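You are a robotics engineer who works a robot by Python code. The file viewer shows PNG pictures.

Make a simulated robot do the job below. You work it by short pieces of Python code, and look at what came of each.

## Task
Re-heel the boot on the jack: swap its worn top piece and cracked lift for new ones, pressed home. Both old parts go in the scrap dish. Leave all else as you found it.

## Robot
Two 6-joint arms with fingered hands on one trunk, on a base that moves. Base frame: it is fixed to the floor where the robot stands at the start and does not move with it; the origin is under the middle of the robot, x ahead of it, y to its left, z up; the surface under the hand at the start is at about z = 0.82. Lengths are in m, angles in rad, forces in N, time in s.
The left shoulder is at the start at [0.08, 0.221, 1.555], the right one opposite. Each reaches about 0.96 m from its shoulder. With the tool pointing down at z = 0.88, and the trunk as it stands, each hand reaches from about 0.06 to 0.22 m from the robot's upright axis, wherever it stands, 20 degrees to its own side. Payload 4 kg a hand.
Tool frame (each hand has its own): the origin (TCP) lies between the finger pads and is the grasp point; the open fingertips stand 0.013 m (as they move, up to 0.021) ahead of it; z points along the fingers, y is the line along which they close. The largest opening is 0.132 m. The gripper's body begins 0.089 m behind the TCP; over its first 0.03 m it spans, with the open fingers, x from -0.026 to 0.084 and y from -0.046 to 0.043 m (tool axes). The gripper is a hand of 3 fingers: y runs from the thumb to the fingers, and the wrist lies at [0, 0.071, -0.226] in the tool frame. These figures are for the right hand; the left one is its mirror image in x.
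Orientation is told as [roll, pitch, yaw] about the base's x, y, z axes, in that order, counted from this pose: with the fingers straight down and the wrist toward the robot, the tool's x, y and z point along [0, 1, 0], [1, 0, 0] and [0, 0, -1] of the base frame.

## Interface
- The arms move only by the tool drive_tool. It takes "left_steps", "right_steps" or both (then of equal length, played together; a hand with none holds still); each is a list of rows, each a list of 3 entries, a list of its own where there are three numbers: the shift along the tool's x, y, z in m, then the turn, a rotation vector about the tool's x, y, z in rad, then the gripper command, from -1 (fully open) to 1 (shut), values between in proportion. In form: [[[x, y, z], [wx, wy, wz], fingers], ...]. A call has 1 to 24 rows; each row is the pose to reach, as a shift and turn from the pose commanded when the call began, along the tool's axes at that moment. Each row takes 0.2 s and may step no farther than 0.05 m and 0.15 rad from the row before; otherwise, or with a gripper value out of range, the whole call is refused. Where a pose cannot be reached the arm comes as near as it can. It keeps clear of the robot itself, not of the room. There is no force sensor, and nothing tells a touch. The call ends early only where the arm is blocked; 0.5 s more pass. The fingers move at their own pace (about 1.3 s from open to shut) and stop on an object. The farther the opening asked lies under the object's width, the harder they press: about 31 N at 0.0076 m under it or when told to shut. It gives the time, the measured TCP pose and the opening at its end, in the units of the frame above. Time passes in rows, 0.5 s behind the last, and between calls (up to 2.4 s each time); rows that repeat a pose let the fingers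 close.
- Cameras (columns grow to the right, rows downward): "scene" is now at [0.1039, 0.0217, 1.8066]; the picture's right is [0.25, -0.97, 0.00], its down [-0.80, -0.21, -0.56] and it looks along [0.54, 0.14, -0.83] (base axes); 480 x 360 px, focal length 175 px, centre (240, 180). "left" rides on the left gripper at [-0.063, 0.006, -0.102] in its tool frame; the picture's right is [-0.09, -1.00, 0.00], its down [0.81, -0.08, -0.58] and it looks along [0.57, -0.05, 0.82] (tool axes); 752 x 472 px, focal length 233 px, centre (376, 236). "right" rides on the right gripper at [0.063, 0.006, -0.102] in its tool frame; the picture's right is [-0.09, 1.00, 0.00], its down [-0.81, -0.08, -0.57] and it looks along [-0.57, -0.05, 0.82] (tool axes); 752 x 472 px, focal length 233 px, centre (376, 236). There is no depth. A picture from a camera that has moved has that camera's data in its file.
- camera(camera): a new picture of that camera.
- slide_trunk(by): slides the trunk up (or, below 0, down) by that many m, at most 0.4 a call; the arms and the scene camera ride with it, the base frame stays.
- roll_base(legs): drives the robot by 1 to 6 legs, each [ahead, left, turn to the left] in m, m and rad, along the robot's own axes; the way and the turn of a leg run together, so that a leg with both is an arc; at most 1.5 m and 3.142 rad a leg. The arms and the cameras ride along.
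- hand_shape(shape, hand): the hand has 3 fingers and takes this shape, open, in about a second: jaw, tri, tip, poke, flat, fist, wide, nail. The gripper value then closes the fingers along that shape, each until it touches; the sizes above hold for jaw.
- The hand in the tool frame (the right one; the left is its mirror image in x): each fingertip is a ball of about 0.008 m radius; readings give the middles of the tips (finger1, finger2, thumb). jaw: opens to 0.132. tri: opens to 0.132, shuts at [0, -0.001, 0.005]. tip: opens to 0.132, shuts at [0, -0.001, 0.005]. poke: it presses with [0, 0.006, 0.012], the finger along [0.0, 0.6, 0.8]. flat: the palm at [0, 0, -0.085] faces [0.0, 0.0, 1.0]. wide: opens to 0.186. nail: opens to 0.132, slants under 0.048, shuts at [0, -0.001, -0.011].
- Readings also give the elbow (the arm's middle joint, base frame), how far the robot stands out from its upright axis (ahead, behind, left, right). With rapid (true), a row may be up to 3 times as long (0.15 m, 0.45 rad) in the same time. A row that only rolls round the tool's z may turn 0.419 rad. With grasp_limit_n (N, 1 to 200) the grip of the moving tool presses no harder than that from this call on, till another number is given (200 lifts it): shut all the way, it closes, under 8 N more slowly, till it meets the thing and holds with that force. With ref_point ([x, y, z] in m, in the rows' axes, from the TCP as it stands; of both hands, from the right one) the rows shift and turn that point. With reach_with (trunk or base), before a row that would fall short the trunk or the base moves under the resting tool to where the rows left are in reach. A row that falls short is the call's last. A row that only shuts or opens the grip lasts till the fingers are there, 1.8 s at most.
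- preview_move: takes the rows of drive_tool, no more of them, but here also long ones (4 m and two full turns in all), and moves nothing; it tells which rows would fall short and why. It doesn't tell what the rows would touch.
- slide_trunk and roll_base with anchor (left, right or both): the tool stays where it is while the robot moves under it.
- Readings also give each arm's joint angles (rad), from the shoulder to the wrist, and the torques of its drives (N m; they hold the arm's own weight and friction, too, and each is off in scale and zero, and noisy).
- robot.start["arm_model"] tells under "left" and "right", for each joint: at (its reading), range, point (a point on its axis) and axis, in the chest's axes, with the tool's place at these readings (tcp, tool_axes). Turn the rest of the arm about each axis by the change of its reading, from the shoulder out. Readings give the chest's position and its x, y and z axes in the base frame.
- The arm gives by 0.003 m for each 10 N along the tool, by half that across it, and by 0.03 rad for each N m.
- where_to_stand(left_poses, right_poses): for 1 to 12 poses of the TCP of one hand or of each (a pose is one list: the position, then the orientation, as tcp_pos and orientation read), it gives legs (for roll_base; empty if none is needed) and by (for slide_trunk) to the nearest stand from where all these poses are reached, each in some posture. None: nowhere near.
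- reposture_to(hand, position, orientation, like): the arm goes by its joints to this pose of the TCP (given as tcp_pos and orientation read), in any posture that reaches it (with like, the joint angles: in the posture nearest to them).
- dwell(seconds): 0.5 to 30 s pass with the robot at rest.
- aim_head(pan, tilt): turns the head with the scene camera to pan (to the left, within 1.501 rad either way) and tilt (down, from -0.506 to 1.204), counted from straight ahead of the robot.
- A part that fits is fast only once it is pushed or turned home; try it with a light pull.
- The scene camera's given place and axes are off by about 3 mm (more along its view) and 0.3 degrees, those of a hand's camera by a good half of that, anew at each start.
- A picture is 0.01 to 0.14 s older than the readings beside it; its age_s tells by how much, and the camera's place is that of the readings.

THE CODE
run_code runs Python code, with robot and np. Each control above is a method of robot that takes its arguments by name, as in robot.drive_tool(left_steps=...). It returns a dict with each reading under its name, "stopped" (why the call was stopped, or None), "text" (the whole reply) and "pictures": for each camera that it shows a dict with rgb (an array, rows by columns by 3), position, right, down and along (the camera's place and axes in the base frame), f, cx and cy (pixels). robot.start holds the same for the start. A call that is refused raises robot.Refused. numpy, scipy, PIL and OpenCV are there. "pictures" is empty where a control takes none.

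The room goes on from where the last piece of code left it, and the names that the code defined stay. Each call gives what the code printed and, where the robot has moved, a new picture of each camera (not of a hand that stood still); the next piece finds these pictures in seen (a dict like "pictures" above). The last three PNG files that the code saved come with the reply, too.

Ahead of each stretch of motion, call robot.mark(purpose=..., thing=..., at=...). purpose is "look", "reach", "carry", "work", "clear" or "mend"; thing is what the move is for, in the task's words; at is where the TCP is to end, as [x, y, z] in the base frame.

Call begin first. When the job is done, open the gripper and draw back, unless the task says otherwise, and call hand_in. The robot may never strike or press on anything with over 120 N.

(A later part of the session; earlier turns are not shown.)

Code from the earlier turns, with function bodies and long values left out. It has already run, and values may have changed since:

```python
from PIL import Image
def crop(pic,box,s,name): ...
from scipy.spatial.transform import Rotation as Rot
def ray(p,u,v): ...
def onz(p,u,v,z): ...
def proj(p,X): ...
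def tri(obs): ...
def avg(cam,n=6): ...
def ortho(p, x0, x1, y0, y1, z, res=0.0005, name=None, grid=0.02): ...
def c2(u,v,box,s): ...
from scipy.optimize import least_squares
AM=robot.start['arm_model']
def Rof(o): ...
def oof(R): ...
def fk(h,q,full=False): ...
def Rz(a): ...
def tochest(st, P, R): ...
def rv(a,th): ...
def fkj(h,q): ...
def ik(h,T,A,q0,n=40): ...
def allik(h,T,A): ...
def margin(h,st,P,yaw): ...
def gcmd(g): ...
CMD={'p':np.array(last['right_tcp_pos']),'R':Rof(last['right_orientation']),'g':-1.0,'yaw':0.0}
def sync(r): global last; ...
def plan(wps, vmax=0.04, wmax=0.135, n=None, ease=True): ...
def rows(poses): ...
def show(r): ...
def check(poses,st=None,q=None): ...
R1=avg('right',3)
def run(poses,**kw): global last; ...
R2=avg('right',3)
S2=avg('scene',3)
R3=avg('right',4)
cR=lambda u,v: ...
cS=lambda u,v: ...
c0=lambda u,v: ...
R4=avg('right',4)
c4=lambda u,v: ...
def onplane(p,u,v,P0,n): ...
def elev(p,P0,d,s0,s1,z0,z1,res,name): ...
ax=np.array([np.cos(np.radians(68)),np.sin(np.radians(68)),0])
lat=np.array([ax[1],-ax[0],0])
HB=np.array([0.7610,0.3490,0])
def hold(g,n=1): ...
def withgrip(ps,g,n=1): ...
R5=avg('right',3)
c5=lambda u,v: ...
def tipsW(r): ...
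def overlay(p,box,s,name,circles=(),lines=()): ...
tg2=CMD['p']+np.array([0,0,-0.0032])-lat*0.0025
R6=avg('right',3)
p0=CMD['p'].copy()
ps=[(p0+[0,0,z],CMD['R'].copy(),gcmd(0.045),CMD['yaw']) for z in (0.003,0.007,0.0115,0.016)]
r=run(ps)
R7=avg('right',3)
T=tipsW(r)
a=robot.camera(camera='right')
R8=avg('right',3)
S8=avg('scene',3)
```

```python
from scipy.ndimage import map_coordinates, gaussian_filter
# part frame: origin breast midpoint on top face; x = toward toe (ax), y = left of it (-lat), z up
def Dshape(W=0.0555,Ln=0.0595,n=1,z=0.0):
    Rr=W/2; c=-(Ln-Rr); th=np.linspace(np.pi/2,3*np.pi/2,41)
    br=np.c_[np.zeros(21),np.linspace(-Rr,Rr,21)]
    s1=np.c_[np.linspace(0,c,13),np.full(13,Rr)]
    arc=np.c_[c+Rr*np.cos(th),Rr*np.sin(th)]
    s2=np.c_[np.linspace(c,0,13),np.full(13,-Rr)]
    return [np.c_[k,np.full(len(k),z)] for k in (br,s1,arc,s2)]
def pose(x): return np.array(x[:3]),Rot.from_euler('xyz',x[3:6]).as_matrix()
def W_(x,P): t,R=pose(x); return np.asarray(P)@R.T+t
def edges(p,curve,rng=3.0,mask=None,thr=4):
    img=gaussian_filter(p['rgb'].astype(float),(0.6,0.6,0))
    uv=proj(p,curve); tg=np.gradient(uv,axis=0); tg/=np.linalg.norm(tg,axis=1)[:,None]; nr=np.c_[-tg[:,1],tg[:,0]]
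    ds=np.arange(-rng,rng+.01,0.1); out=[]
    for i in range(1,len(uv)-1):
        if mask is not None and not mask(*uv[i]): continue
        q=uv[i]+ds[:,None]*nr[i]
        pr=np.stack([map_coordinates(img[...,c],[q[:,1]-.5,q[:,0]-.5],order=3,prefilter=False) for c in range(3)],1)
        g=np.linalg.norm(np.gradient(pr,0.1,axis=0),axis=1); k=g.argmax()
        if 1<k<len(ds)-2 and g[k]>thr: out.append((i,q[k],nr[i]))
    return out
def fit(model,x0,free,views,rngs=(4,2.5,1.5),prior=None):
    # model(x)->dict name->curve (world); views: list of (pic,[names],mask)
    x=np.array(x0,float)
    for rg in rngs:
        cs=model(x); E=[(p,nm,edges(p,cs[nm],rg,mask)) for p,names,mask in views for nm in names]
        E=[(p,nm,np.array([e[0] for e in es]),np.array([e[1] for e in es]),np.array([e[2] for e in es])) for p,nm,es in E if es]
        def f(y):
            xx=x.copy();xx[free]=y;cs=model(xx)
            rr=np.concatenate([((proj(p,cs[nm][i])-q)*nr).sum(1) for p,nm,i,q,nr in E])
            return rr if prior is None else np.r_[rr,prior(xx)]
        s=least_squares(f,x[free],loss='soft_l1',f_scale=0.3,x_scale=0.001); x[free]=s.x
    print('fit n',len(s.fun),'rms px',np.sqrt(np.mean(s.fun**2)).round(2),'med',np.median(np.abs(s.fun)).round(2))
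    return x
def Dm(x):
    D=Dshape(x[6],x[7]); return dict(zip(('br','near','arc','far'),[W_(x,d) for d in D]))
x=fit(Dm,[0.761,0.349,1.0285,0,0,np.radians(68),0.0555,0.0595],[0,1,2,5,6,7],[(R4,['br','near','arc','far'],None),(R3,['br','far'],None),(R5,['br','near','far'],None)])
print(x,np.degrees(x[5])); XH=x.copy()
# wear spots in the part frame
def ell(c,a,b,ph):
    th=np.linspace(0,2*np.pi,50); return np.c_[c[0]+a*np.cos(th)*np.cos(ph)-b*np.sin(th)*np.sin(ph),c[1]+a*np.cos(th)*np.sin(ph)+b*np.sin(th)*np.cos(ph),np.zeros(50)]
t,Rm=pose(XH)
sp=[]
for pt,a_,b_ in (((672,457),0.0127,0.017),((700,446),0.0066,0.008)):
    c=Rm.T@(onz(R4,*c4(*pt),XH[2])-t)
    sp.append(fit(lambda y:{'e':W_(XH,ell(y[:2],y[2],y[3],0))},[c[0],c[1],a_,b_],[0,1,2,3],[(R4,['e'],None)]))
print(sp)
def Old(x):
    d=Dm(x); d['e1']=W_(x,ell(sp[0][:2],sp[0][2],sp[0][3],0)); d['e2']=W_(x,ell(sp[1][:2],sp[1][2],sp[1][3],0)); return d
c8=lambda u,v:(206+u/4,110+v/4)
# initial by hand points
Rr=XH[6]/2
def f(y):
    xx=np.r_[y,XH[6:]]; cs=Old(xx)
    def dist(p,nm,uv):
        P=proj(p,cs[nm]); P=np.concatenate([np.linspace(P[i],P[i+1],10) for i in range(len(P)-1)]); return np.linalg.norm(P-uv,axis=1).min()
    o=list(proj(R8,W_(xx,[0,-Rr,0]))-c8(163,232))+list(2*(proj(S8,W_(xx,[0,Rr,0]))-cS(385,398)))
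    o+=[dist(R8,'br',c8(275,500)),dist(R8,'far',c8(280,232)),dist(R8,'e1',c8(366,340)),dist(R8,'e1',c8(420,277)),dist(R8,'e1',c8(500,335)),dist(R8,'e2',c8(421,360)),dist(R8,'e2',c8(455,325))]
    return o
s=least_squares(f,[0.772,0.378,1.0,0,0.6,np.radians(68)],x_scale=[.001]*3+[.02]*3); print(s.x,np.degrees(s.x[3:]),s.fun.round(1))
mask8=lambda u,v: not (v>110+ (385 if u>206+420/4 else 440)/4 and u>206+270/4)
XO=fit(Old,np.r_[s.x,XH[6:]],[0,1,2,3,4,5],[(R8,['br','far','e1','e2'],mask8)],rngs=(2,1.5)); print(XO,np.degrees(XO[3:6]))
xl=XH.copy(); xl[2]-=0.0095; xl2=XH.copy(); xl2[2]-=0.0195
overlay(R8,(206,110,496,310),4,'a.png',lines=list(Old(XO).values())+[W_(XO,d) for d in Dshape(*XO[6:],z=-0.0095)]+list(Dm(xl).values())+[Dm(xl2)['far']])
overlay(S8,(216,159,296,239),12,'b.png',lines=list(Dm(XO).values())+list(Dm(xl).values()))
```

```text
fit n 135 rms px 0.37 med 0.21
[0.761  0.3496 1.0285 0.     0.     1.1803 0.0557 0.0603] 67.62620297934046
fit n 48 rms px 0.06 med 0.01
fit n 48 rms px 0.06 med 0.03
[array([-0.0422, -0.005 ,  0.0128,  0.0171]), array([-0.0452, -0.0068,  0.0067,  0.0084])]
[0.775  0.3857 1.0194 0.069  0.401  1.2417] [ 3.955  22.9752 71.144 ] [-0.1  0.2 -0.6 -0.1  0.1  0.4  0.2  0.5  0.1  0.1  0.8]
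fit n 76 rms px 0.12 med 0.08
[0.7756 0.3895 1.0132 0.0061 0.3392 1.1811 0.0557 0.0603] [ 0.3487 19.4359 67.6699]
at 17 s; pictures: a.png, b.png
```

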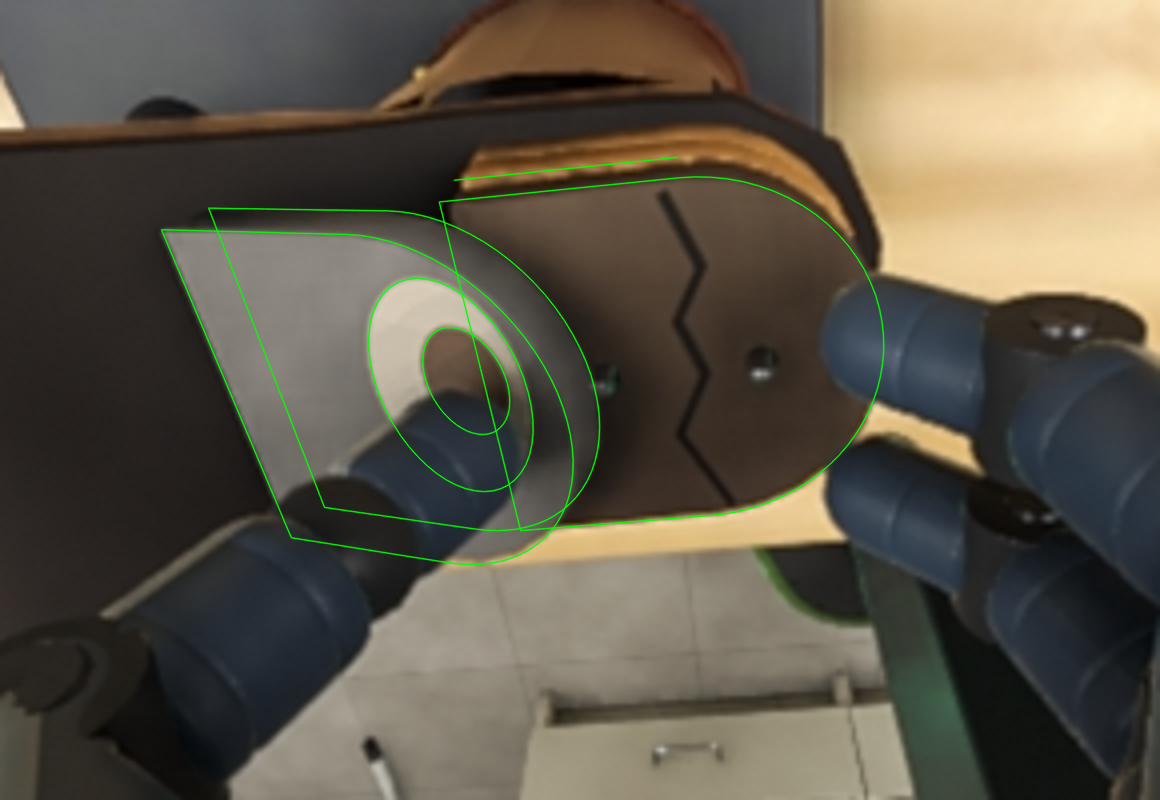

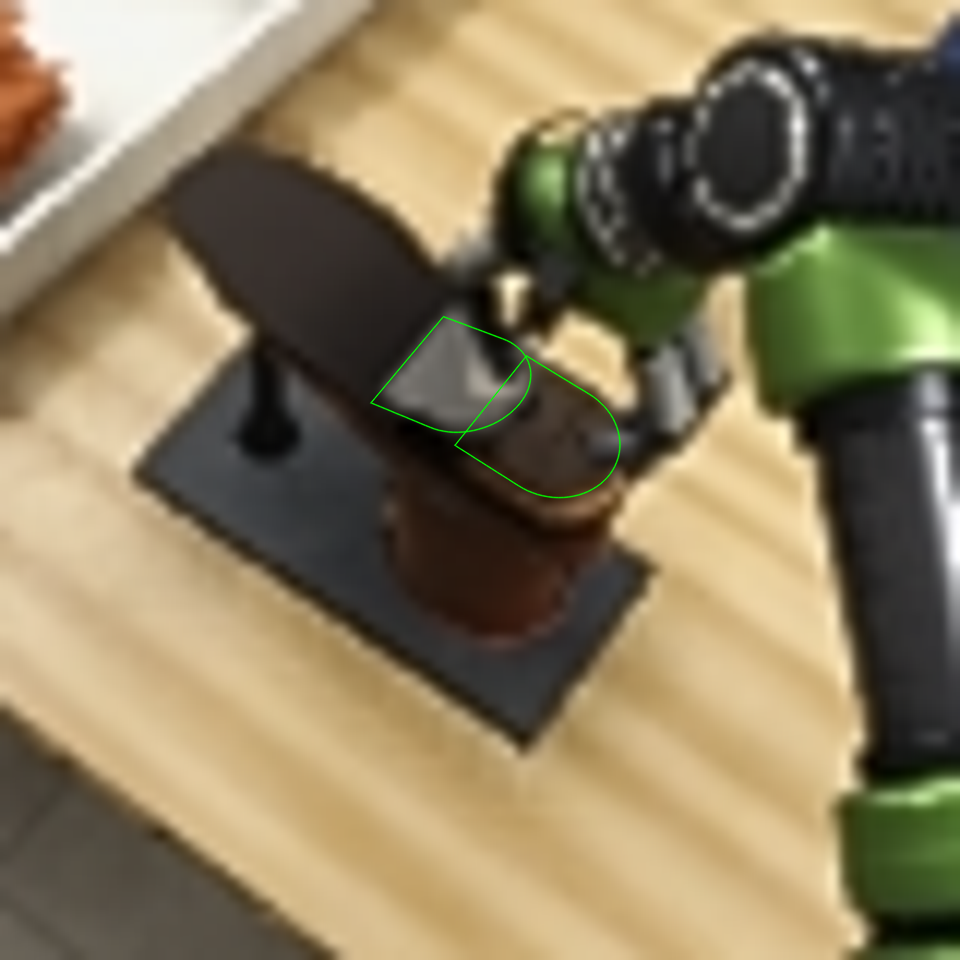

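```python
tO,RO=pose(XO)
gp=W_(XO,[-0.023,0,-0.0055])   # ball centres here
print('grip point',gp)
rg=np.array(AM['right']['range']); 
def freeik(st,P,Rw,q):
    T,A=tochest(st,P,Rw); sv=AM['right']['range']; AM['right']['range']=[[a-1,b+1] if i==5 else [a,b] for i,(a,b) in enumerate(sv)]
    o=ik('right',T,A,q); AM['right']['range']=sv; return o
for base in ((0.192,0.299),(0.12,0.299),(0.12,0.22),(0.192,0.2),(0.25,0.15),(0.15,0.15)):
  for zc in (1.555,1.585):
    o=[]
    for tilt in (0,10,19):
      for dy in (0,-10):
        Rt=Rot.from_rotvec(-lat*np.radians(tilt)).as_matrix()
        Rw=Rt@Rof([0,0,np.radians(-22.3+dy)])
        q,e=freeik((base[0],base[1],0,zc),gp-0.005*Rw[:,2],Rw,[-.5,.7,0,.8,.6,-1.9,1.0])
        o.append((round(float(q[5]),2),round(float(q[3]),1)) if e<1e-3 else None)
    print(base,zc,o)
print(Rw,RO)
```

```text
grip point [0.7667 0.3678 1.0157]
(0.192, 0.299) 1.555 [(-1.99, 0.8), (-1.93, 0.9), (-1.9, 0.4), (-1.89, 0.6), None, None]
(0.192, 0.299) 1.585 [(-1.88, 0.7), (-1.84, 0.8), None, (-1.68, 0.2), None, None]
(0.12, 0.299) 1.555 [None, None, None, None, None, None]
(0.12, 0.299) 1.585 [None, None, None, None, None, None]
(0.12, 0.22) 1.555 [None, None, None, None, None, None]
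(0.12, 0.22) 1.585 [None, None, None, None, None, None]
(0.192, 0.2) 1.555 [None, None, None, None, None, None]
(0.192, 0.2) 1.585 [None, None, None, None, None, None]
(0.25, 0.15) 1.555 [(-1.7, 0.4), (-1.68, 0.6), None, None, None, None]
(0.25, 0.15) 1.585 [None, (-1.52, 0.3), None, None, None, None]
(0.15, 0.15) 1.555 [None, None, None, None, None, None]
(0.15, 0.15) 1.585 [None, None, None, None, None, None]
[[ 0.5143  0.8489 -0.122 ]
 [ 0.7956 -0.5253 -0.3019]
 [-0.3203  0.0582 -0.9455]] [[ 0.3583 -0.9242  0.1321]
 [ 0.8723  0.3818  0.3055]
 [-0.3328  0.0057  0.943 ]]
at 17 s; pictures: none, as the robot has not moved
```

```python
for base,zc in (((0.192,0.299),1.555),((0.192,0.299),1.53),((0.22,0.299),1.555),((0.24,0.299),1.555),((0.24,0.27),1.555),((0.26,0.27),1.555),((0.26,0.27),1.58)):
    print(base,zc)
    for tilt in (10,14,19):
      o=[]
      for dy in (0,-5,-10):
        Rt=Rot.from_rotvec(-lat*np.radians(tilt)).as_matrix()
        Rw=Rt@Rof([0,0,np.radians(-22.3+dy)])
        oo=[]
        for up in (0,0.035):
            q,e=freeik((base[0],base[1],0,zc),gp-0.005*Rw[:,2]+[0,0,up],Rw,[-.5,.7,0,.8,.6,-1.9,1.0])
            oo.append('%.2f/%.1f'%(q[5],q[3]) if e<1e-3 else '   --    ')
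        o.append(' '.join(oo))
      print('   ',tilt,' | '.join(o))
```

```text
(0.192, 0.299) 1.555
    10 -1.90/0.4 -2.06/0.7 | -1.90/0.5 -2.04/0.7 | -1.89/0.6 -2.01/0.8
    14    --     -2.01/0.5 |    --     -2.00/0.6 | -1.81/0.3 -1.99/0.6
    19    --        --     |    --        --     |    --     -1.84/0.2
(0.192, 0.299) 1.53
    10 -2.02/0.6 -2.14/0.8 | -2.00/0.7 -2.11/0.8 | -1.98/0.7 -2.08/0.9
    14 -1.94/0.3 -2.11/0.6 | -1.96/0.5 -2.09/0.7 | -1.95/0.6 -2.07/0.7
    19    --     -1.97/0.2 |    --     -2.02/0.4 |    --     -2.02/0.5
(0.22, 0.299) 1.555
    10 -2.04/0.7 -2.14/0.9 | -2.01/0.8 -2.11/0.9 | -1.98/0.8 -2.08/1.0
    14 -2.01/0.6 -2.13/0.8 | -1.99/0.7 -2.11/0.8 | -1.97/0.7 -2.07/0.9
    19    --     -2.09/0.6 | -1.90/0.4 -2.08/0.6 | -1.92/0.5 -2.06/0.7
(0.24, 0.299) 1.555
    10 -2.09/0.9 -2.18/1.0 | -2.06/0.9 -2.15/1.0 | -2.02/1.0 -2.11/1.1
    14 -2.08/0.8 -2.18/0.9 | -2.05/0.8 -2.15/1.0 | -2.02/0.9 -2.11/1.0
    19 -2.04/0.6 -2.17/0.8 | -2.02/0.7 -2.14/0.8 | -2.00/0.7 -2.11/0.9
(0.24, 0.27) 1.555
    10 -2.02/0.8 -2.12/0.9 | -1.99/0.8 -2.09/0.9 | -1.96/0.9 -2.05/1.0
    14 -2.00/0.6 -2.11/0.8 | -1.98/0.7 -2.09/0.8 | -1.95/0.7 -2.05/0.9
    19    --     -2.08/0.6 | -1.90/0.4 -2.06/0.7 | -1.91/0.5 -2.04/0.7
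(0.26, 0.27) 1.555
    10 -2.06/0.9 -2.16/1.0 | -2.03/0.9 -2.12/1.1 | -1.99/1.0 -2.08/1.1
    14 -2.06/0.8 -2.16/0.9 | -2.03/0.8 -2.12/1.0 | -2.00/0.9 -2.09/1.0
    19 -2.02/0.6 -2.15/0.8 | -2.00/0.7 -2.12/0.8 | -1.98/0.7 -2.09/0.9
(0.26, 0.27) 1.58
    10 -1.99/0.8 -2.09/0.9 | -1.96/0.8 -2.06/1.0 | -1.93/0.9 -2.02/1.0
    14 -1.97/0.7 -2.09/0.8 | -1.95/0.7 -2.06/0.9 | -1.92/0.8 -2.02/0.9
    19 -1.87/0.3 -2.06/0.7 | -1.89/0.5 -2.04/0.7 | -1.88/0.6 -2.01/0.8
at 17 s; pictures: none, as the robot has not moved
```

```python
gp=W_(XO,[-0.018,0,-0.0055])
def tiltv(deg): return tuple((-lat*np.radians(deg))[:2])
def Rw_(yaw,deg): return Rot.from_rotvec(-lat*np.radians(deg)).as_matrix()@Rof([0,0,np.radians(yaw)])
tgt=gp-0.0045*Rw_(-28,11)[:,2]; print(gp,tgt)
sv=dict(CMD)
pre=tgt+np.array([0,0,0.036])+ax*0.004
w1=[(CMD['p']+[0,0,0.014],-110,gcmd(0.055)),(pre,-42,gcmd(0.086),tiltv(8))]
ps=plan(w1); print(check(ps).round(2)[[0,3,6,-3,-1]])
CMD.update(p=ps[-1][0],R=ps[-1][1],g=ps[-1][2],yaw=ps[-1][3])
ps2=plan([(tgt,-28,gcmd(0.080),tiltv(11))],vmax=0.012)
CMD.update(sv)
print(check(ps+ps2).round(2)[-len(ps2):])
print(robot.preview_move(right_steps=rows(ps+ps2))['text'])
```

```text
[0.7685 0.3722 1.014 ] [0.7688 0.3729 1.0184]
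[[-0.37  0.3   1.6   0.51 -1.41  2.34  0.  ]
 [-0.36  0.36  1.51  0.62 -1.56  2.09  0.  ]
 [-0.38  0.47  1.35  0.67 -1.72  1.82  0.  ]
 [-0.43  0.64  1.05  0.64 -1.88  1.52  0.  ]
 [-0.46  0.75  0.86  0.59 -1.92  1.36  0.  ]]
[[-0.46  0.76  0.83  0.58 -1.93  1.33  0.  ]
 [-0.47  0.79  0.73  0.55 -1.92  1.26  0.  ]
 [-0.47  0.84  0.61  0.52 -1.9   1.17  0.  ]
 [-0.48  0.91  0.44  0.48 -1.86  1.08  0.  ]
 [-0.48  0.96  0.34  0.46 -1.82  1.03  0.  ]]
every row is in reach
right fingertips at the last pose, as now bent (base frame): [[0.802, 0.369, 1.013], [0.79, 0.348, 1.017], [0.744, 0.387, 1.015]]
at 17 s; pictures: scene
```

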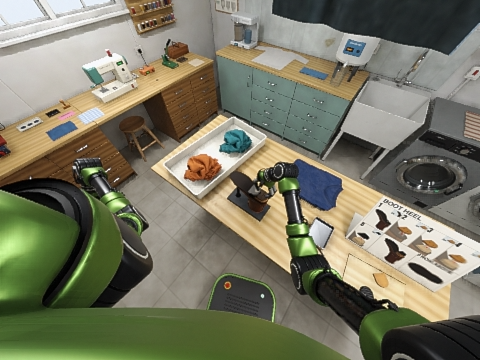

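```python
robot.mark(purpose='mend',thing='worn top piece',at=list(map(float,tgt)))
r=run(ps)
R9=avg('right',3)
XO2=fit(Old,XO,[0,1,2,3,4,5],[(R9,['br','e1','e2'],None)],rngs=(5,3,1.5)); print(XO2,np.degrees(XO2[3:6]))
XO3=fit(Old,XO2,[0,1,2],[(R9,['e1','e2'],None)],rngs=(3,1.5));
uv=proj(R9,gp); b=(int(uv[0])-130,int(uv[1])-100); print(b)
overlay(R9,(b[0],b[1],b[0]+260,b[1]+200),4.5,'a.png',circles=[(t,0.008) for t in tipsW(r)],lines=list(Old(XO).values()))
```

```text
t 20.2 stop None tcp [0.7732, 0.3768, 1.0568] ori [ -7.56  -2.64 -42.34] gap 0.0858
  err mm [2.9 0.1 2.4] tips [[0.0118, 0.0501, 0.0051], [-0.011, 0.0497, 0.0061], [0.0008, -0.0515, 0.0038]]
  q [-0.457, 0.744, 0.0, 0.88, 0.602, -1.934, 1.372] tq [0.66, 22.43, 2.44, 5.51, 0.47, 0.04, -0.1] chest [0.1981, 0.3059, 1.5549]
{"right joints allow a turn about the tool's z of": [1.745, -0.175]}
fit n 115 rms px 0.07 med 0.02
[ 0.7751  0.3896  1.0127 -0.0077  0.3238  1.1722  0.0557  0.0603] [-0.4429 18.5513 67.1608]
fit n 96 rms px 0.07 med 0.02
(241, 91)
at 20 s; pictures: scene, right, a.png
```

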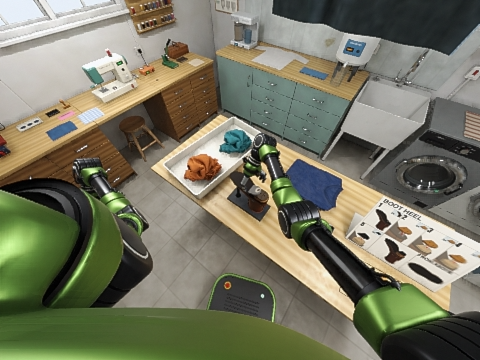

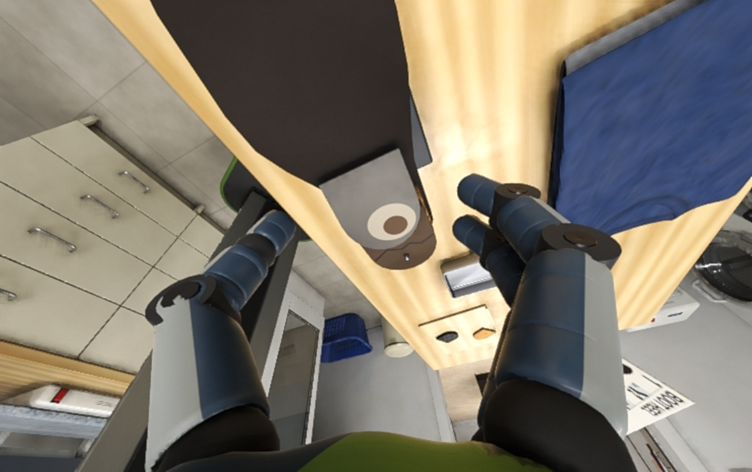

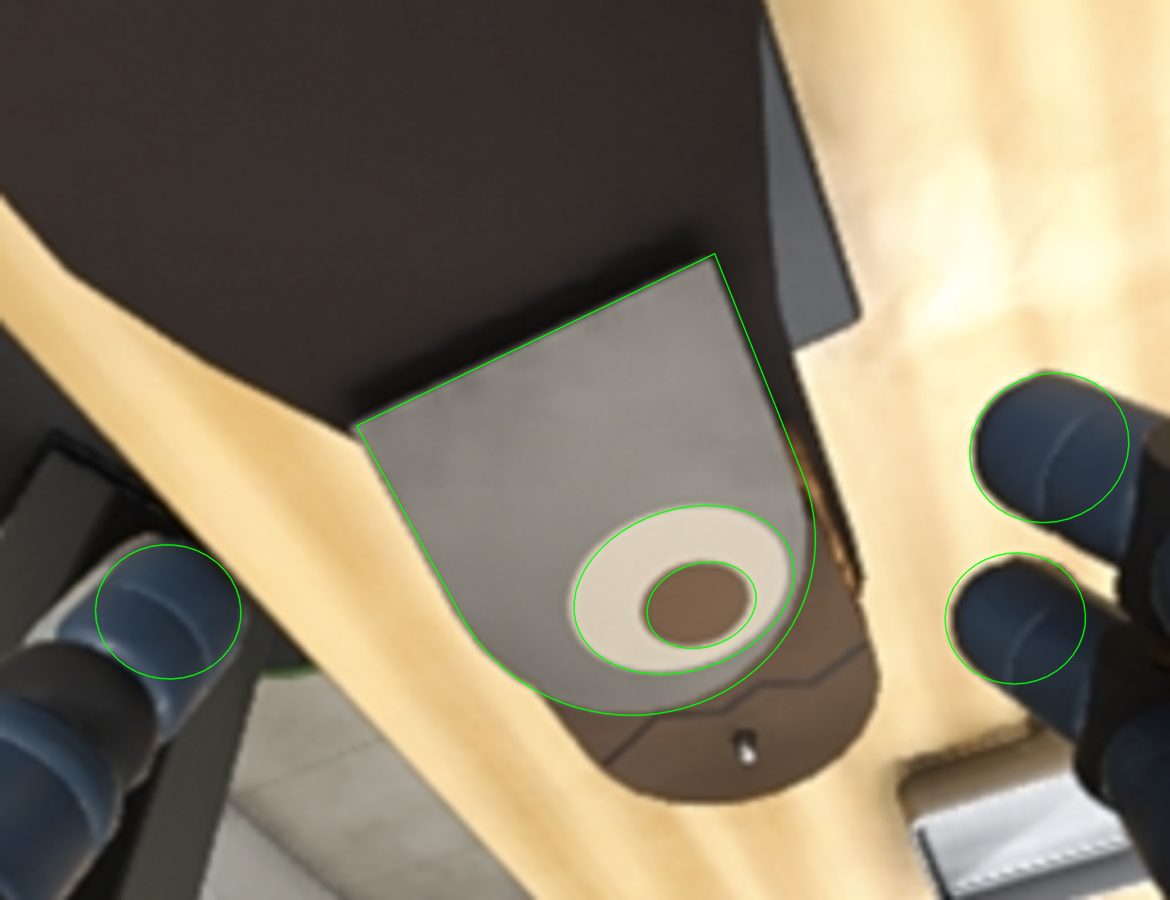

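```python
CMD['p']=CMD['p']+np.array([0.0025,0.0002,0.0016])
gp=(W_(XO,[-0.018,0,-0.0055])+W_(XO2,[-0.018,0,-0.0055]))/2
tgt=gp-0.0045*Rw_(-28,11)[:,2]
ps2=plan([(tgt,-28,gcmd(0.078),tiltv(11))],vmax=0.012)
r=run(withgrip(ps2,1.0),grasp_limit_n=8)
R10=avg('right',3); T=tipsW(r)
XO4=fit(Old,XO2,[0,1,2,3,4,5],[(R10,['br','e1','e2'],None)],rngs=(6,3,1.5)); print(XO4,np.degrees(XO4[3:6]))
t_,R_=pose(XO4); print('tips in part frame',(T-t_)@R_)
overlay(R10,(246,130,506,330),4.5,'a.png',circles=[(t,0.008) for t in T],lines=list(Old(XO4).values()))
```

```text
t 23.4 stop None tcp [0.7703, 0.3735, 1.0171] ori [-10.89  -1.2  -28.48] gap 0.0521
  err mm [ 1.8  0.5 -0.9] tips [[0.0113, 0.034, 0.0043], [-0.0114, 0.0347, 0.0049], [0.0005, -0.0351, 0.0036]]
  q [-0.482, 0.916, 0.0, 0.424, 0.475, -1.855, 1.059] tq [-1.6, 22.99, 2.36, 4.85, 0.64, -0.39, 0.01] chest [0.1974, 0.3047, 1.5559]
{"right joints allow a turn about the tool's z of": [1.92, 0.0]}
fit n 115 rms px 0.08 med 0.02
[0.7778 0.3882 1.0134 0.0097 0.3277 1.1557 0.0557 0.0603] [ 0.5558 18.7757 66.2157]
tips in part frame [[-0.0079 -0.034  -0.0045]
 [-0.0303 -0.0328 -0.0082]
 [-0.0129  0.0357 -0.0055]]
at 23 s; pictures: scene, right, a.png
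```

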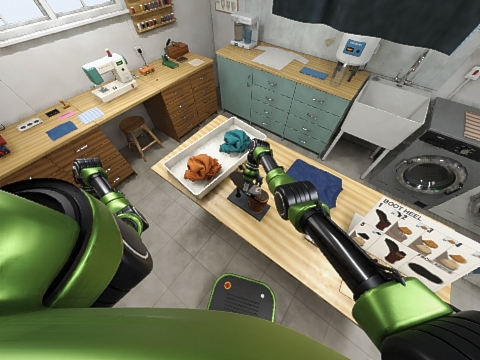

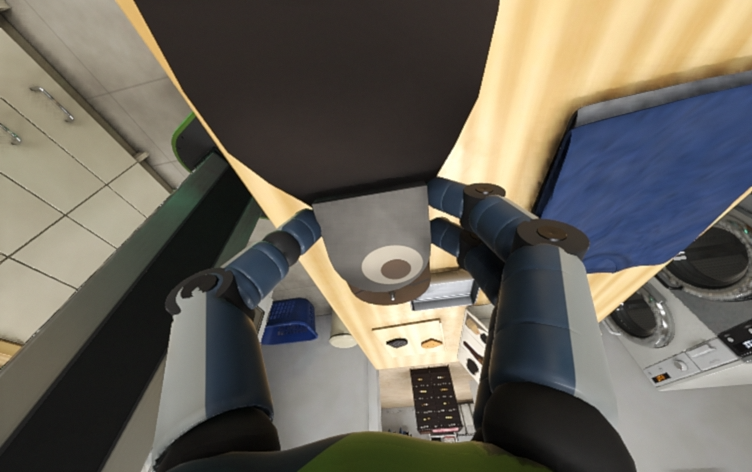

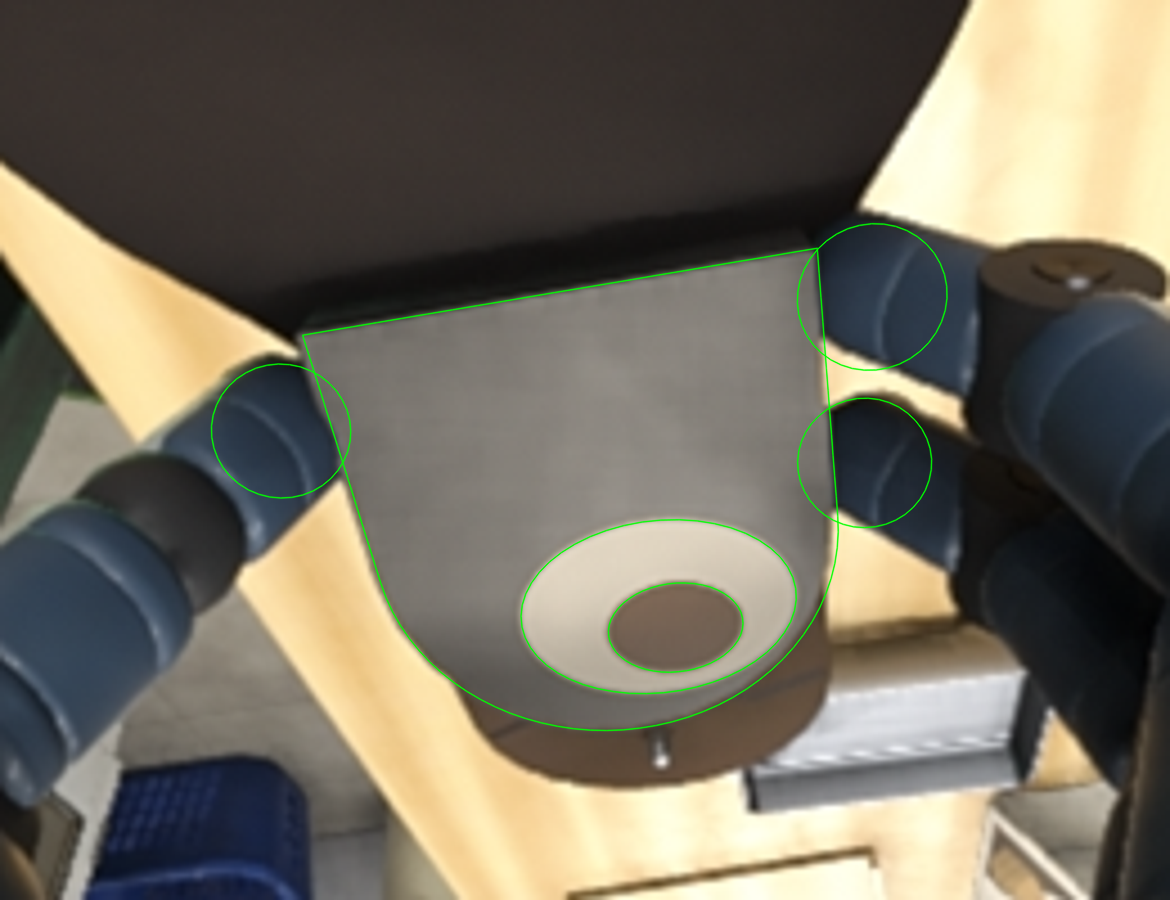

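```python
def inhand(x,r):
    t_,R_=pose(x); Rt=Rof(r['right_orientation']); return Rt.T@(t_-np.array(r['right_tcp_pos'])),Rt.T@R_
def fromhand(h,r,x):
    Rt=Rof(r['right_orientation']); y=np.array(x,float); y[:3]=np.array(r['right_tcp_pos'])+Rt@h[0]; y[3:6]=Rot.from_matrix(Rt@h[1]).as_euler('xyz'); return y
h0=inhand(XO4,r)
robot.mark(purpose='carry',thing='worn top piece',at=[0.68,-0.02,0.85])
ps=plan([(CMD['p']+[0,0,0.025]+ax*0.003,-33,1.0,tiltv(10))],vmax=0.01)
r=run(ps)
R11=avg('right',2)
XO5=fit(Old,fromhand(h0,r,XO4),[0,1,2,3,4,5],[(R11,['br','e1','e2'],None)],rngs=(6,3,1.5))
h1=inhand(XO5,r); print(h0[0],h1[0],np.degrees(Rot.from_matrix(h1[1]@h0[1].T).as_rotvec()))
print('dish near-left',tri([(R1,460,127),(R2,214,113),(R3,483,141)]))
print('dish near-right',tri([(R1,423,222),(R2,296,108),(R3,561,137)]))
ortho(S2,0.58,0.82,-0.14,0.10,0.845,0.0004,'a.png',0.02)
ortho(R1,0.58,0.82,-0.14,0.10,0.845,0.0004,'b.png',0.02)
```

```text
t 25.0 stop None tcp [0.7698, 0.3765, 1.0423] ori [ -9.97  -1.78 -33.29] gap 0.0512
  err mm [ 0.2  0.7 -0.7] tips [[0.011, 0.0335, 0.0064], [-0.0118, 0.0346, 0.006], [0.0005, -0.0351, 0.0036]]
  q [-0.476, 0.815, 0.0, 0.7, 0.536, -1.955, 1.211] tq [-0.01, 23.68, 2.2, 5.32, 0.45, -0.07, 0.0] chest [0.197, 0.3048, 1.556]
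{"right joints allow a turn about the tool's z of": [1.745, -0.349]}
fit n 115 rms px 0.07 med 0.02
[ 0.0169 -0.0005  0.0005] [ 0.0148 -0.0007 -0.0006] [ 0.1258 -0.1667  0.1197]
dish near-left (array([0.6485, 0.0515, 0.8486]), [array([1.1716, 0.4337]), array([0.7811, 0.8015]), array([-0.4452,  0.0719])])
dish near-right (array([ 0.6048, -0.0457,  0.8482]), [array([ 0.119 , -1.0329]), array([0.1155, 0.66  ]), array([ 1.3637, -0.6277])])
at 25 s; pictures: scene, right, a.png, b.png
```

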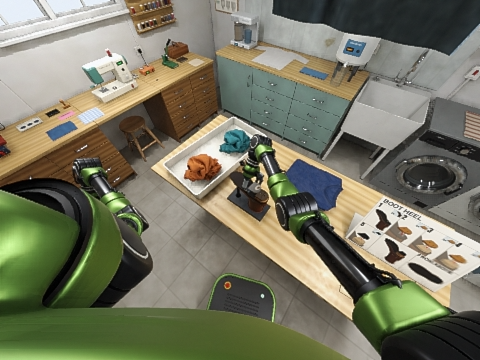

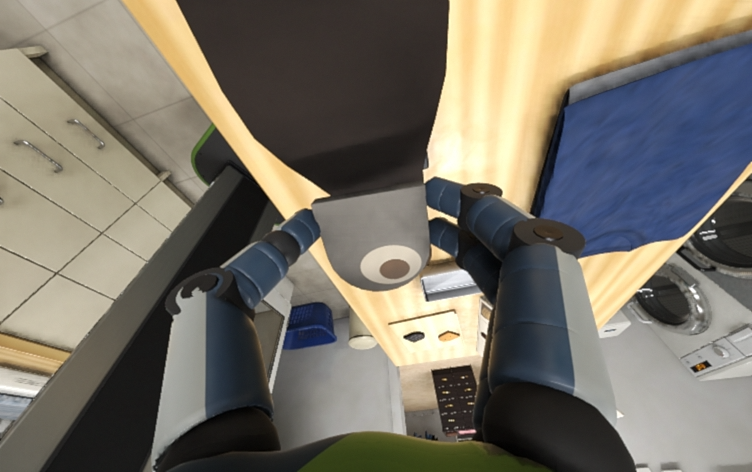

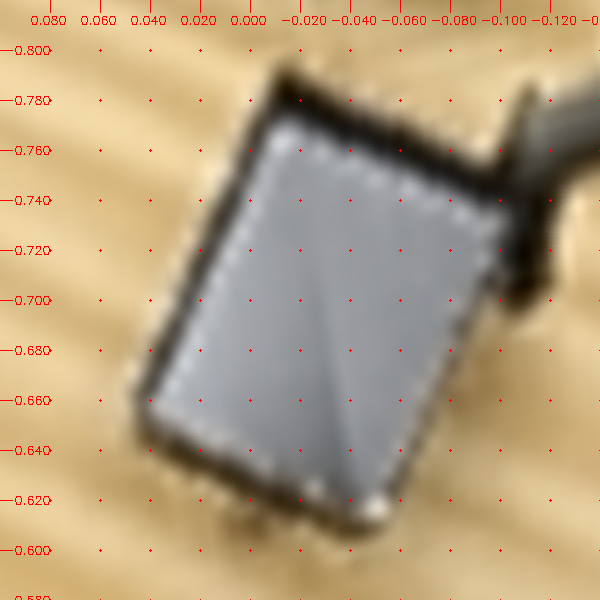

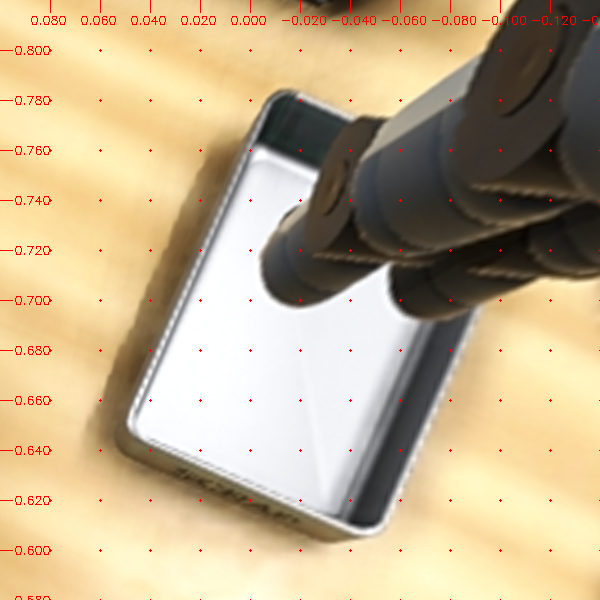

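```python
# camera mount from a resting pair of readings
p=robot.start['pictures']['right']; Rt=Rof(robot.start['right_orientation'])
CAMR=Rt.T@np.c_[p['right'],p['down'],p['along']]; CAMP=Rt.T@(p['position']-np.array(robot.start['right_tcp_pos']))
u_,_,v_=np.linalg.svd(CAMR); CAMR=u_@v_
print(CAMP,CAMR)
def toolof(p):
    C=np.c_[p['right'],p['down'],p['along']]; Rt=C@CAMR.T; return np.array(p['position'])-Rt@CAMP,Rt
def intool(p):
    q=dict(p); q.update(position=CAMP,right=CAMR[:,0],down=CAMR[:,1],along=CAMR[:,2]); return q
for nm,pp in (('R4',R4),('R5',R5),('R6',R6),('R8',R8),('R9',R9),('R10',R10),('R11',R11)):
    t_,R_=toolof(pp); print(nm,t_,np.degrees(oof(R_)))
pt=intool(R10)
for nm,uv,x_ in (('thumb dip',(281.6,247.8),0.0),('thumb dip outer',(268,236),0.003),('thumb pip',(193,292),0.010),('thumb pip outer',(166,305),0.008),('f1 dip',(484,190),0.020),('f1 dip outer',(505,192),0.020),('f1 pip',(553,235),0.022),('f1 pip outer',(589,243),0.022)):
    print(nm,onplane(pt,*uv,[x_,0,0],np.array([1.,0,0])))
print('table z?',tri([(R1,316,273),(R2,401,186)]),tri([(R1,440,283),(R2,383,26),(R3,671,61)]))
```

```text
[ 0.0633  0.0079 -0.1023] [[-0.0926 -0.8154 -0.5714]
 [ 0.9957 -0.0753 -0.0539]
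 [ 0.001  -0.5739  0.8189]]
R4 [0.7518 0.3165 1.0698] [  -0.1202   -0.0901 -112.7206]
R5 [0.7548 0.3237 1.0317] [  -0.0941    0.2125 -112.5057]
R6 [0.7501 0.3242 1.0267] [  -0.1477   -0.1455 -112.6655]
R8 [0.7504 0.3236 1.0433] [  -0.2487   -0.0048 -112.7288]
R9 [0.7725 0.3775 1.0558] [ -7.533   -2.6252 -42.357 ]
R10 [0.7702 0.3746 1.0168] [-10.9895  -1.2538 -28.3822]
R11 [0.7692 0.3759 1.0438] [-10.0618  -1.7741 -33.2706]
thumb dip [ 0.     -0.0428 -0.0154]
thumb dip outer [ 0.003  -0.0509 -0.0089]
thumb pip [ 0.01   -0.0576 -0.0501]
thumb pip outer [ 0.008  -0.0659 -0.0532]
f1 dip [ 0.02    0.0483 -0.0132]
f1 dip outer [ 0.02    0.0552 -0.0166]
f1 pip [ 0.022   0.0534 -0.0491]
f1 pip outer [ 0.022   0.0598 -0.0536]
table z? (array([ 0.4386, -0.1202,  0.8287]), [array([ 0.4239, -0.1385]), array([0.1168, 0.3853])]) (array([ 0.626 , -0.1815,  0.8259]), [array([ 1.0691, -0.5774]), array([0.788 , 0.4746]), array([0.186 , 0.9225])])
at 25 s; pictures: none, as the robot has not moved
```

```python
CAMP=np.array([0.063,0.006,-0.102])
def Dish(x):
    a,b=x[6]/2,x[7]/2; s=np.linspace(-0.8,0.8,25)
    L={'far':np.c_[np.full(25,a),s*b],'near':np.c_[np.full(25,-a),s*b],'left':np.c_[s*a,np.full(25,b)],'right':np.c_[s*a,np.full(25,-b)]}
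    return {k:W_(x,np.c_[v,np.zeros(25)]) for k,v in L.items()}
XD=np.array([0.696,-0.0275,0.848,0,0,np.radians(-23),0.15,0.11])
overlay(R1,(410,110,610,250),5,'a.png',lines=list(Dish(XD).values()))
overlay(R2,(150,0,350,130),5,'b.png',lines=list(Dish(XD).values()))
overlay(R3,(450,0,650,160),5,'c.png',lines=list(Dish(XD).values()))
dn=np.array([np.cos(XD[5]),np.sin(XD[5]),0]); dl=np.array([-dn[1],dn[0],0])
td=XD[:3]*[1,1,0]-dn*0.022+[0,0,0.846]
w=[((0.765,0.355,1.068),-50,1.0,tiltv(6)),((0.73,0.20,1.05),-85,1.0),(td+[0.003,0.01,0.075],-113,1.0),(td,-113,1.0)]
ps=plan(w,vmax=0.035); print(len(ps),check(ps).round(2)[::3])
print(robot.preview_move(right_steps=rows(ps))['text'])
```

```text
18 [[-0.47  0.8   0.74  0.55 -1.95  1.24  0.  ]
 [-0.38  0.55  1.23  0.67 -1.91  1.59  0.  ]
 [-0.16  0.29  1.6   0.72 -1.82  1.78  0.  ]
 [ 0.07  0.14  1.71  0.71 -1.76  1.8   0.  ]
 [ 0.3   0.07  1.64  0.7  -1.65  1.69  0.  ]
 [ 0.41  0.09  1.39  0.7  -1.51  1.51  0.  ]]
every row is in reach
right fingertips at the last pose, as now bent (base frame): [[0.671, -0.053, 0.838], [0.648, -0.045, 0.838], [0.687, 0.015, 0.84]]
at 25 s; pictures: scene, a.png, b.png, c.png
```

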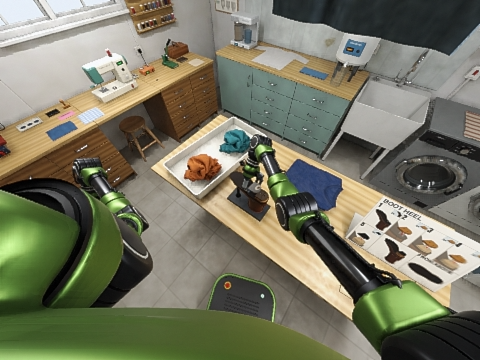

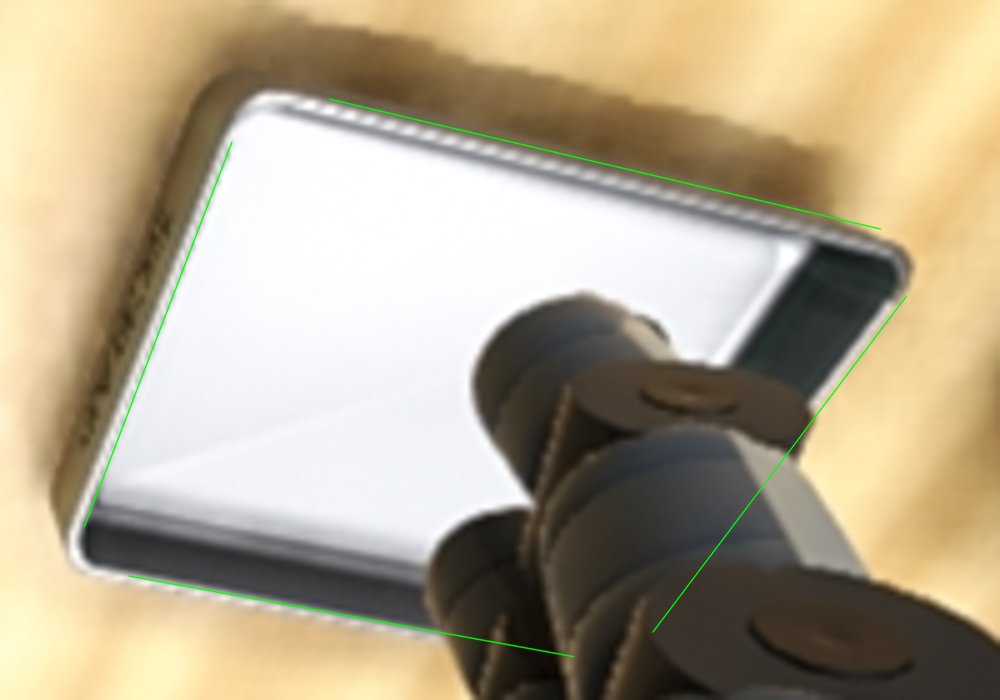

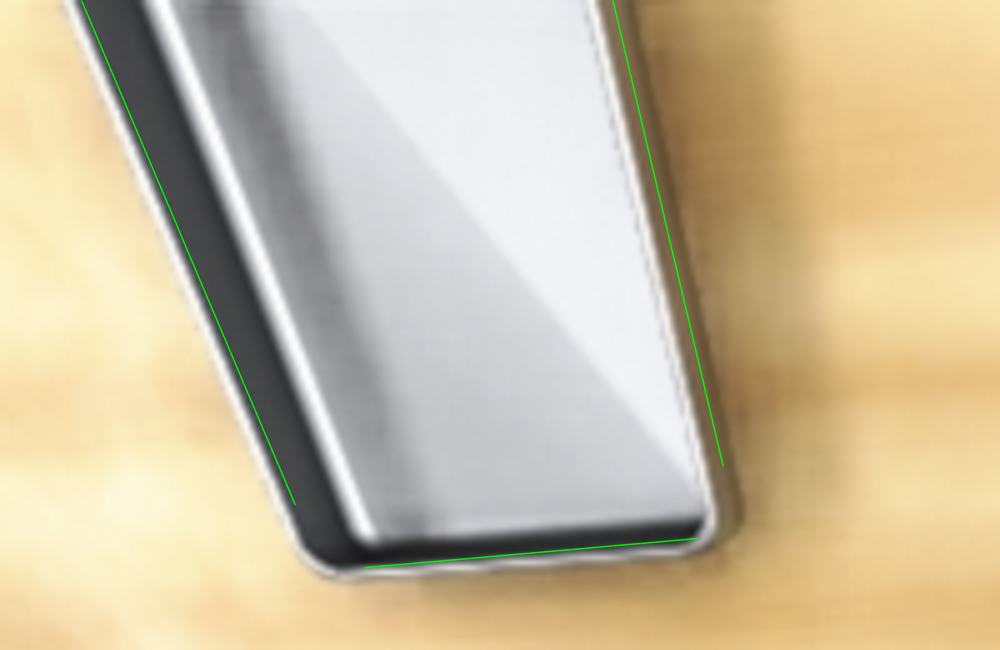

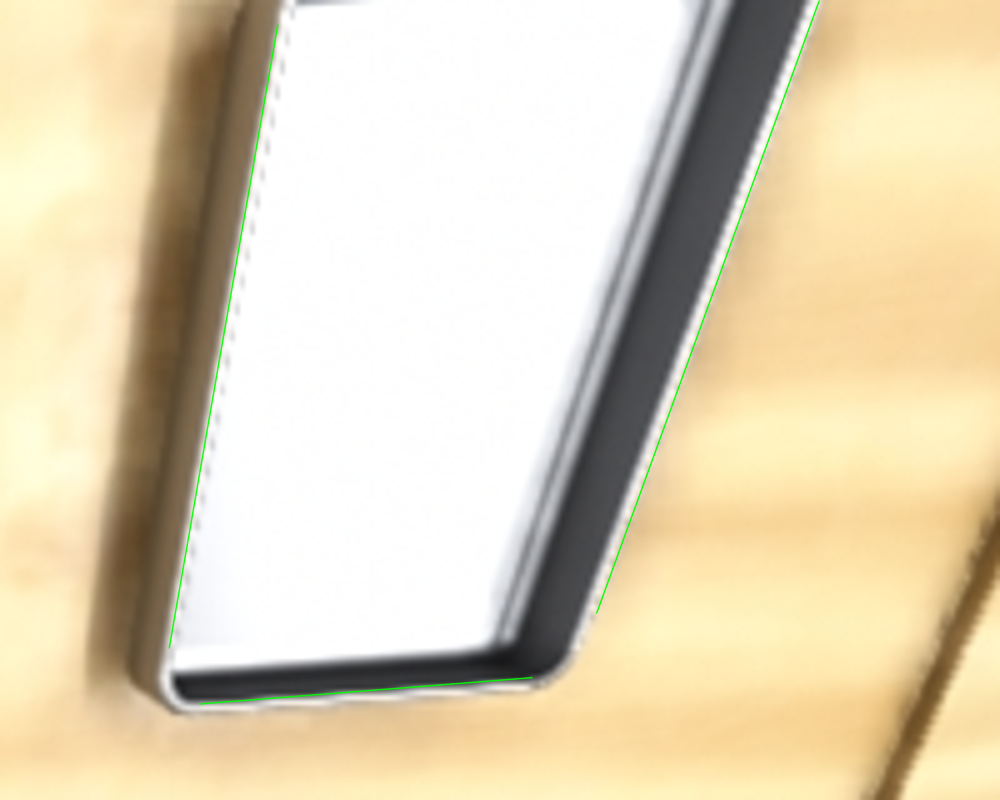

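```python
XD[:3]+= -dn*0.002+dl*0.002
td=XD[:3]*[1,1,0]-dn*0.020+[0,0,0.847]
w=[((0.765,0.355,1.068),-50,1.0,tiltv(6)),((0.73,0.20,1.05),-85,1.0),(td+[0.003,0.01,0.075],-113,1.0),(td,-113,1.0)]
robot.mark(purpose='carry',thing='worn top piece',at=list(map(float,td)))
r=run(plan(w,vmax=0.033))
R12=avg('right',2)
overlay(R12,(196,40,556,400),3,'a.png',lines=list(Dish(XD).values()))
```

```text
t 30.0 stop None tcp [0.6734, -0.016, 0.8452] ori [   0.      0.11 -113.33] gap 0.0513
  err mm [-3.1  1.1 -1.8] tips [[0.011, 0.0335, 0.0064], [-0.0118, 0.0341, 0.0056], [0.0005, -0.0351, 0.0036]]
  q [0.408, 0.117, 0.0, 1.22, 0.716, -1.396, 1.415] tq [-0.82, 12.37, 2.49, 5.5, 0.53, 0.24, -0.01] chest [0.1965, 0.3037, 1.5563]
{"right joints allow a turn about the tool's z of": [1.222, -4.712]}
at 30 s; pictures: scene, right, a.png
```

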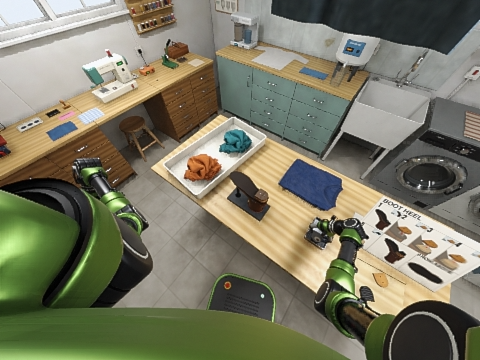

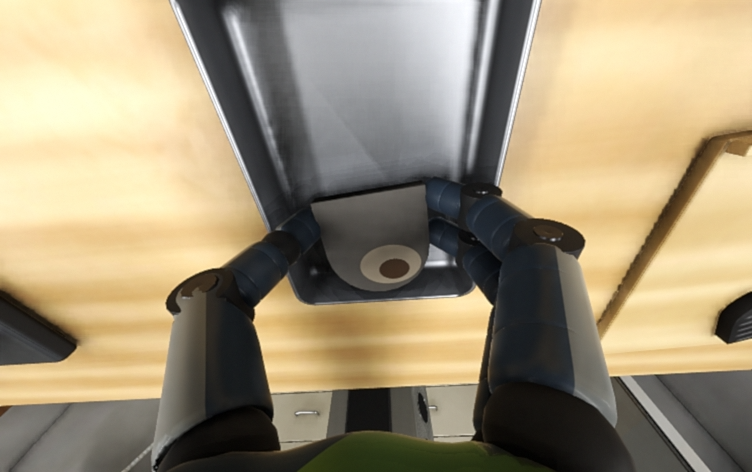

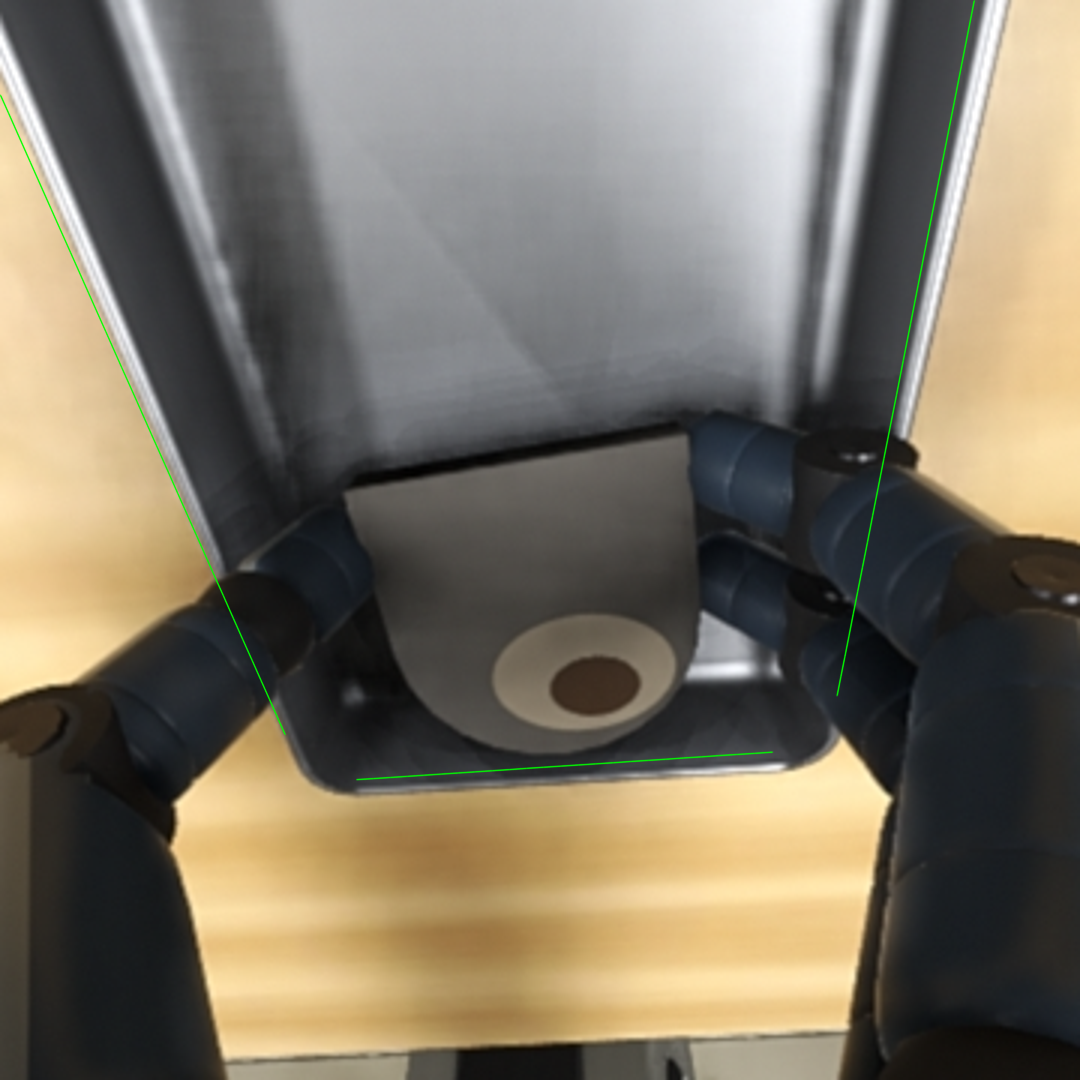

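```python
robot.mark(purpose='clear',thing='worn top piece',at=list(map(float,CMD['p'])))
r=run(hold(gcmd(0.062)))
CMD['p']=CMD['p']+np.array([-0.002,0.0007,-0.0012])
HB=XH[:3]*[1,1,0]; ax=np.array([np.cos(XH[5]),np.sin(XH[5]),0]); lat=np.array([ax[1],-ax[0],0])
G=HB-ax*0.0297
robot.mark(purpose='reach',thing='cracked lift',at=list(map(float,G+[0,0,1.052])))
w=[(CMD['p']+[0.002,0.005,0.06],-113,gcmd(0.064)),((0.722,0.17,1.045),-112.4,gcmd(0.078)),(G+[-0.005,-0.03,1.06],-112.4,gcmd(0.084)),(G+[0,0,1.052],-112.4,gcmd(0.084))]
r=run(plan(w,vmax=0.04))
R13=avg('right',4); S13=avg('scene',2)
crop(R13,(286,130,456,270),7,'a.png')
uv=proj(S13,XD[:3]).astype(int); crop(S13,(uv[0]-30,uv[1]-25,uv[0]+30,uv[1]+25),12,'b.png')
```

```text
t 32.0 stop None tcp [0.6729, -0.0165, 0.8467] ori [   0.      0.   -113.33] gap 0.059
  err mm [-3.6  0.6 -0.3] tips [[0.0119, 0.0366, 0.006], [-0.0117, 0.0362, 0.0058], [0.0004, -0.0392, 0.0043]]
  q [0.408, 0.117, 0.0, 1.223, 0.712, -1.398, 1.419] tq [-1.24, 10.25, 2.95, 4.56, 0.62, 0.08, -0.12] chest [0.1961, 0.3035, 1.5545]
{"right joints allow a turn about the tool's z of": [1.222, -4.712]}
t 35.1 stop None tcp [0.753, 0.3215, 1.0536] ori [   0.     -0.11 -112.87] gap 0.0835
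  err mm [ 3.3 -0.6  1.6] tips [[0.0123, 0.0492, 0.0051], [-0.0121, 0.0498, 0.0052], [-0.0001, -0.0504, 0.0041]]
  q [-0.372, 0.293, 0.0, 1.6, 0.49, -1.388, 2.374] tq [-0.86, 15.34, 2.7, 6.34, 0.3, 0.67, -0.08] chest [0.1963, 0.3039, 1.5555]
{"right joints allow a turn about the tool's z of": [0.524, -1.047]}
at 35 s; pictures: scene, right, a.png, b.png
```

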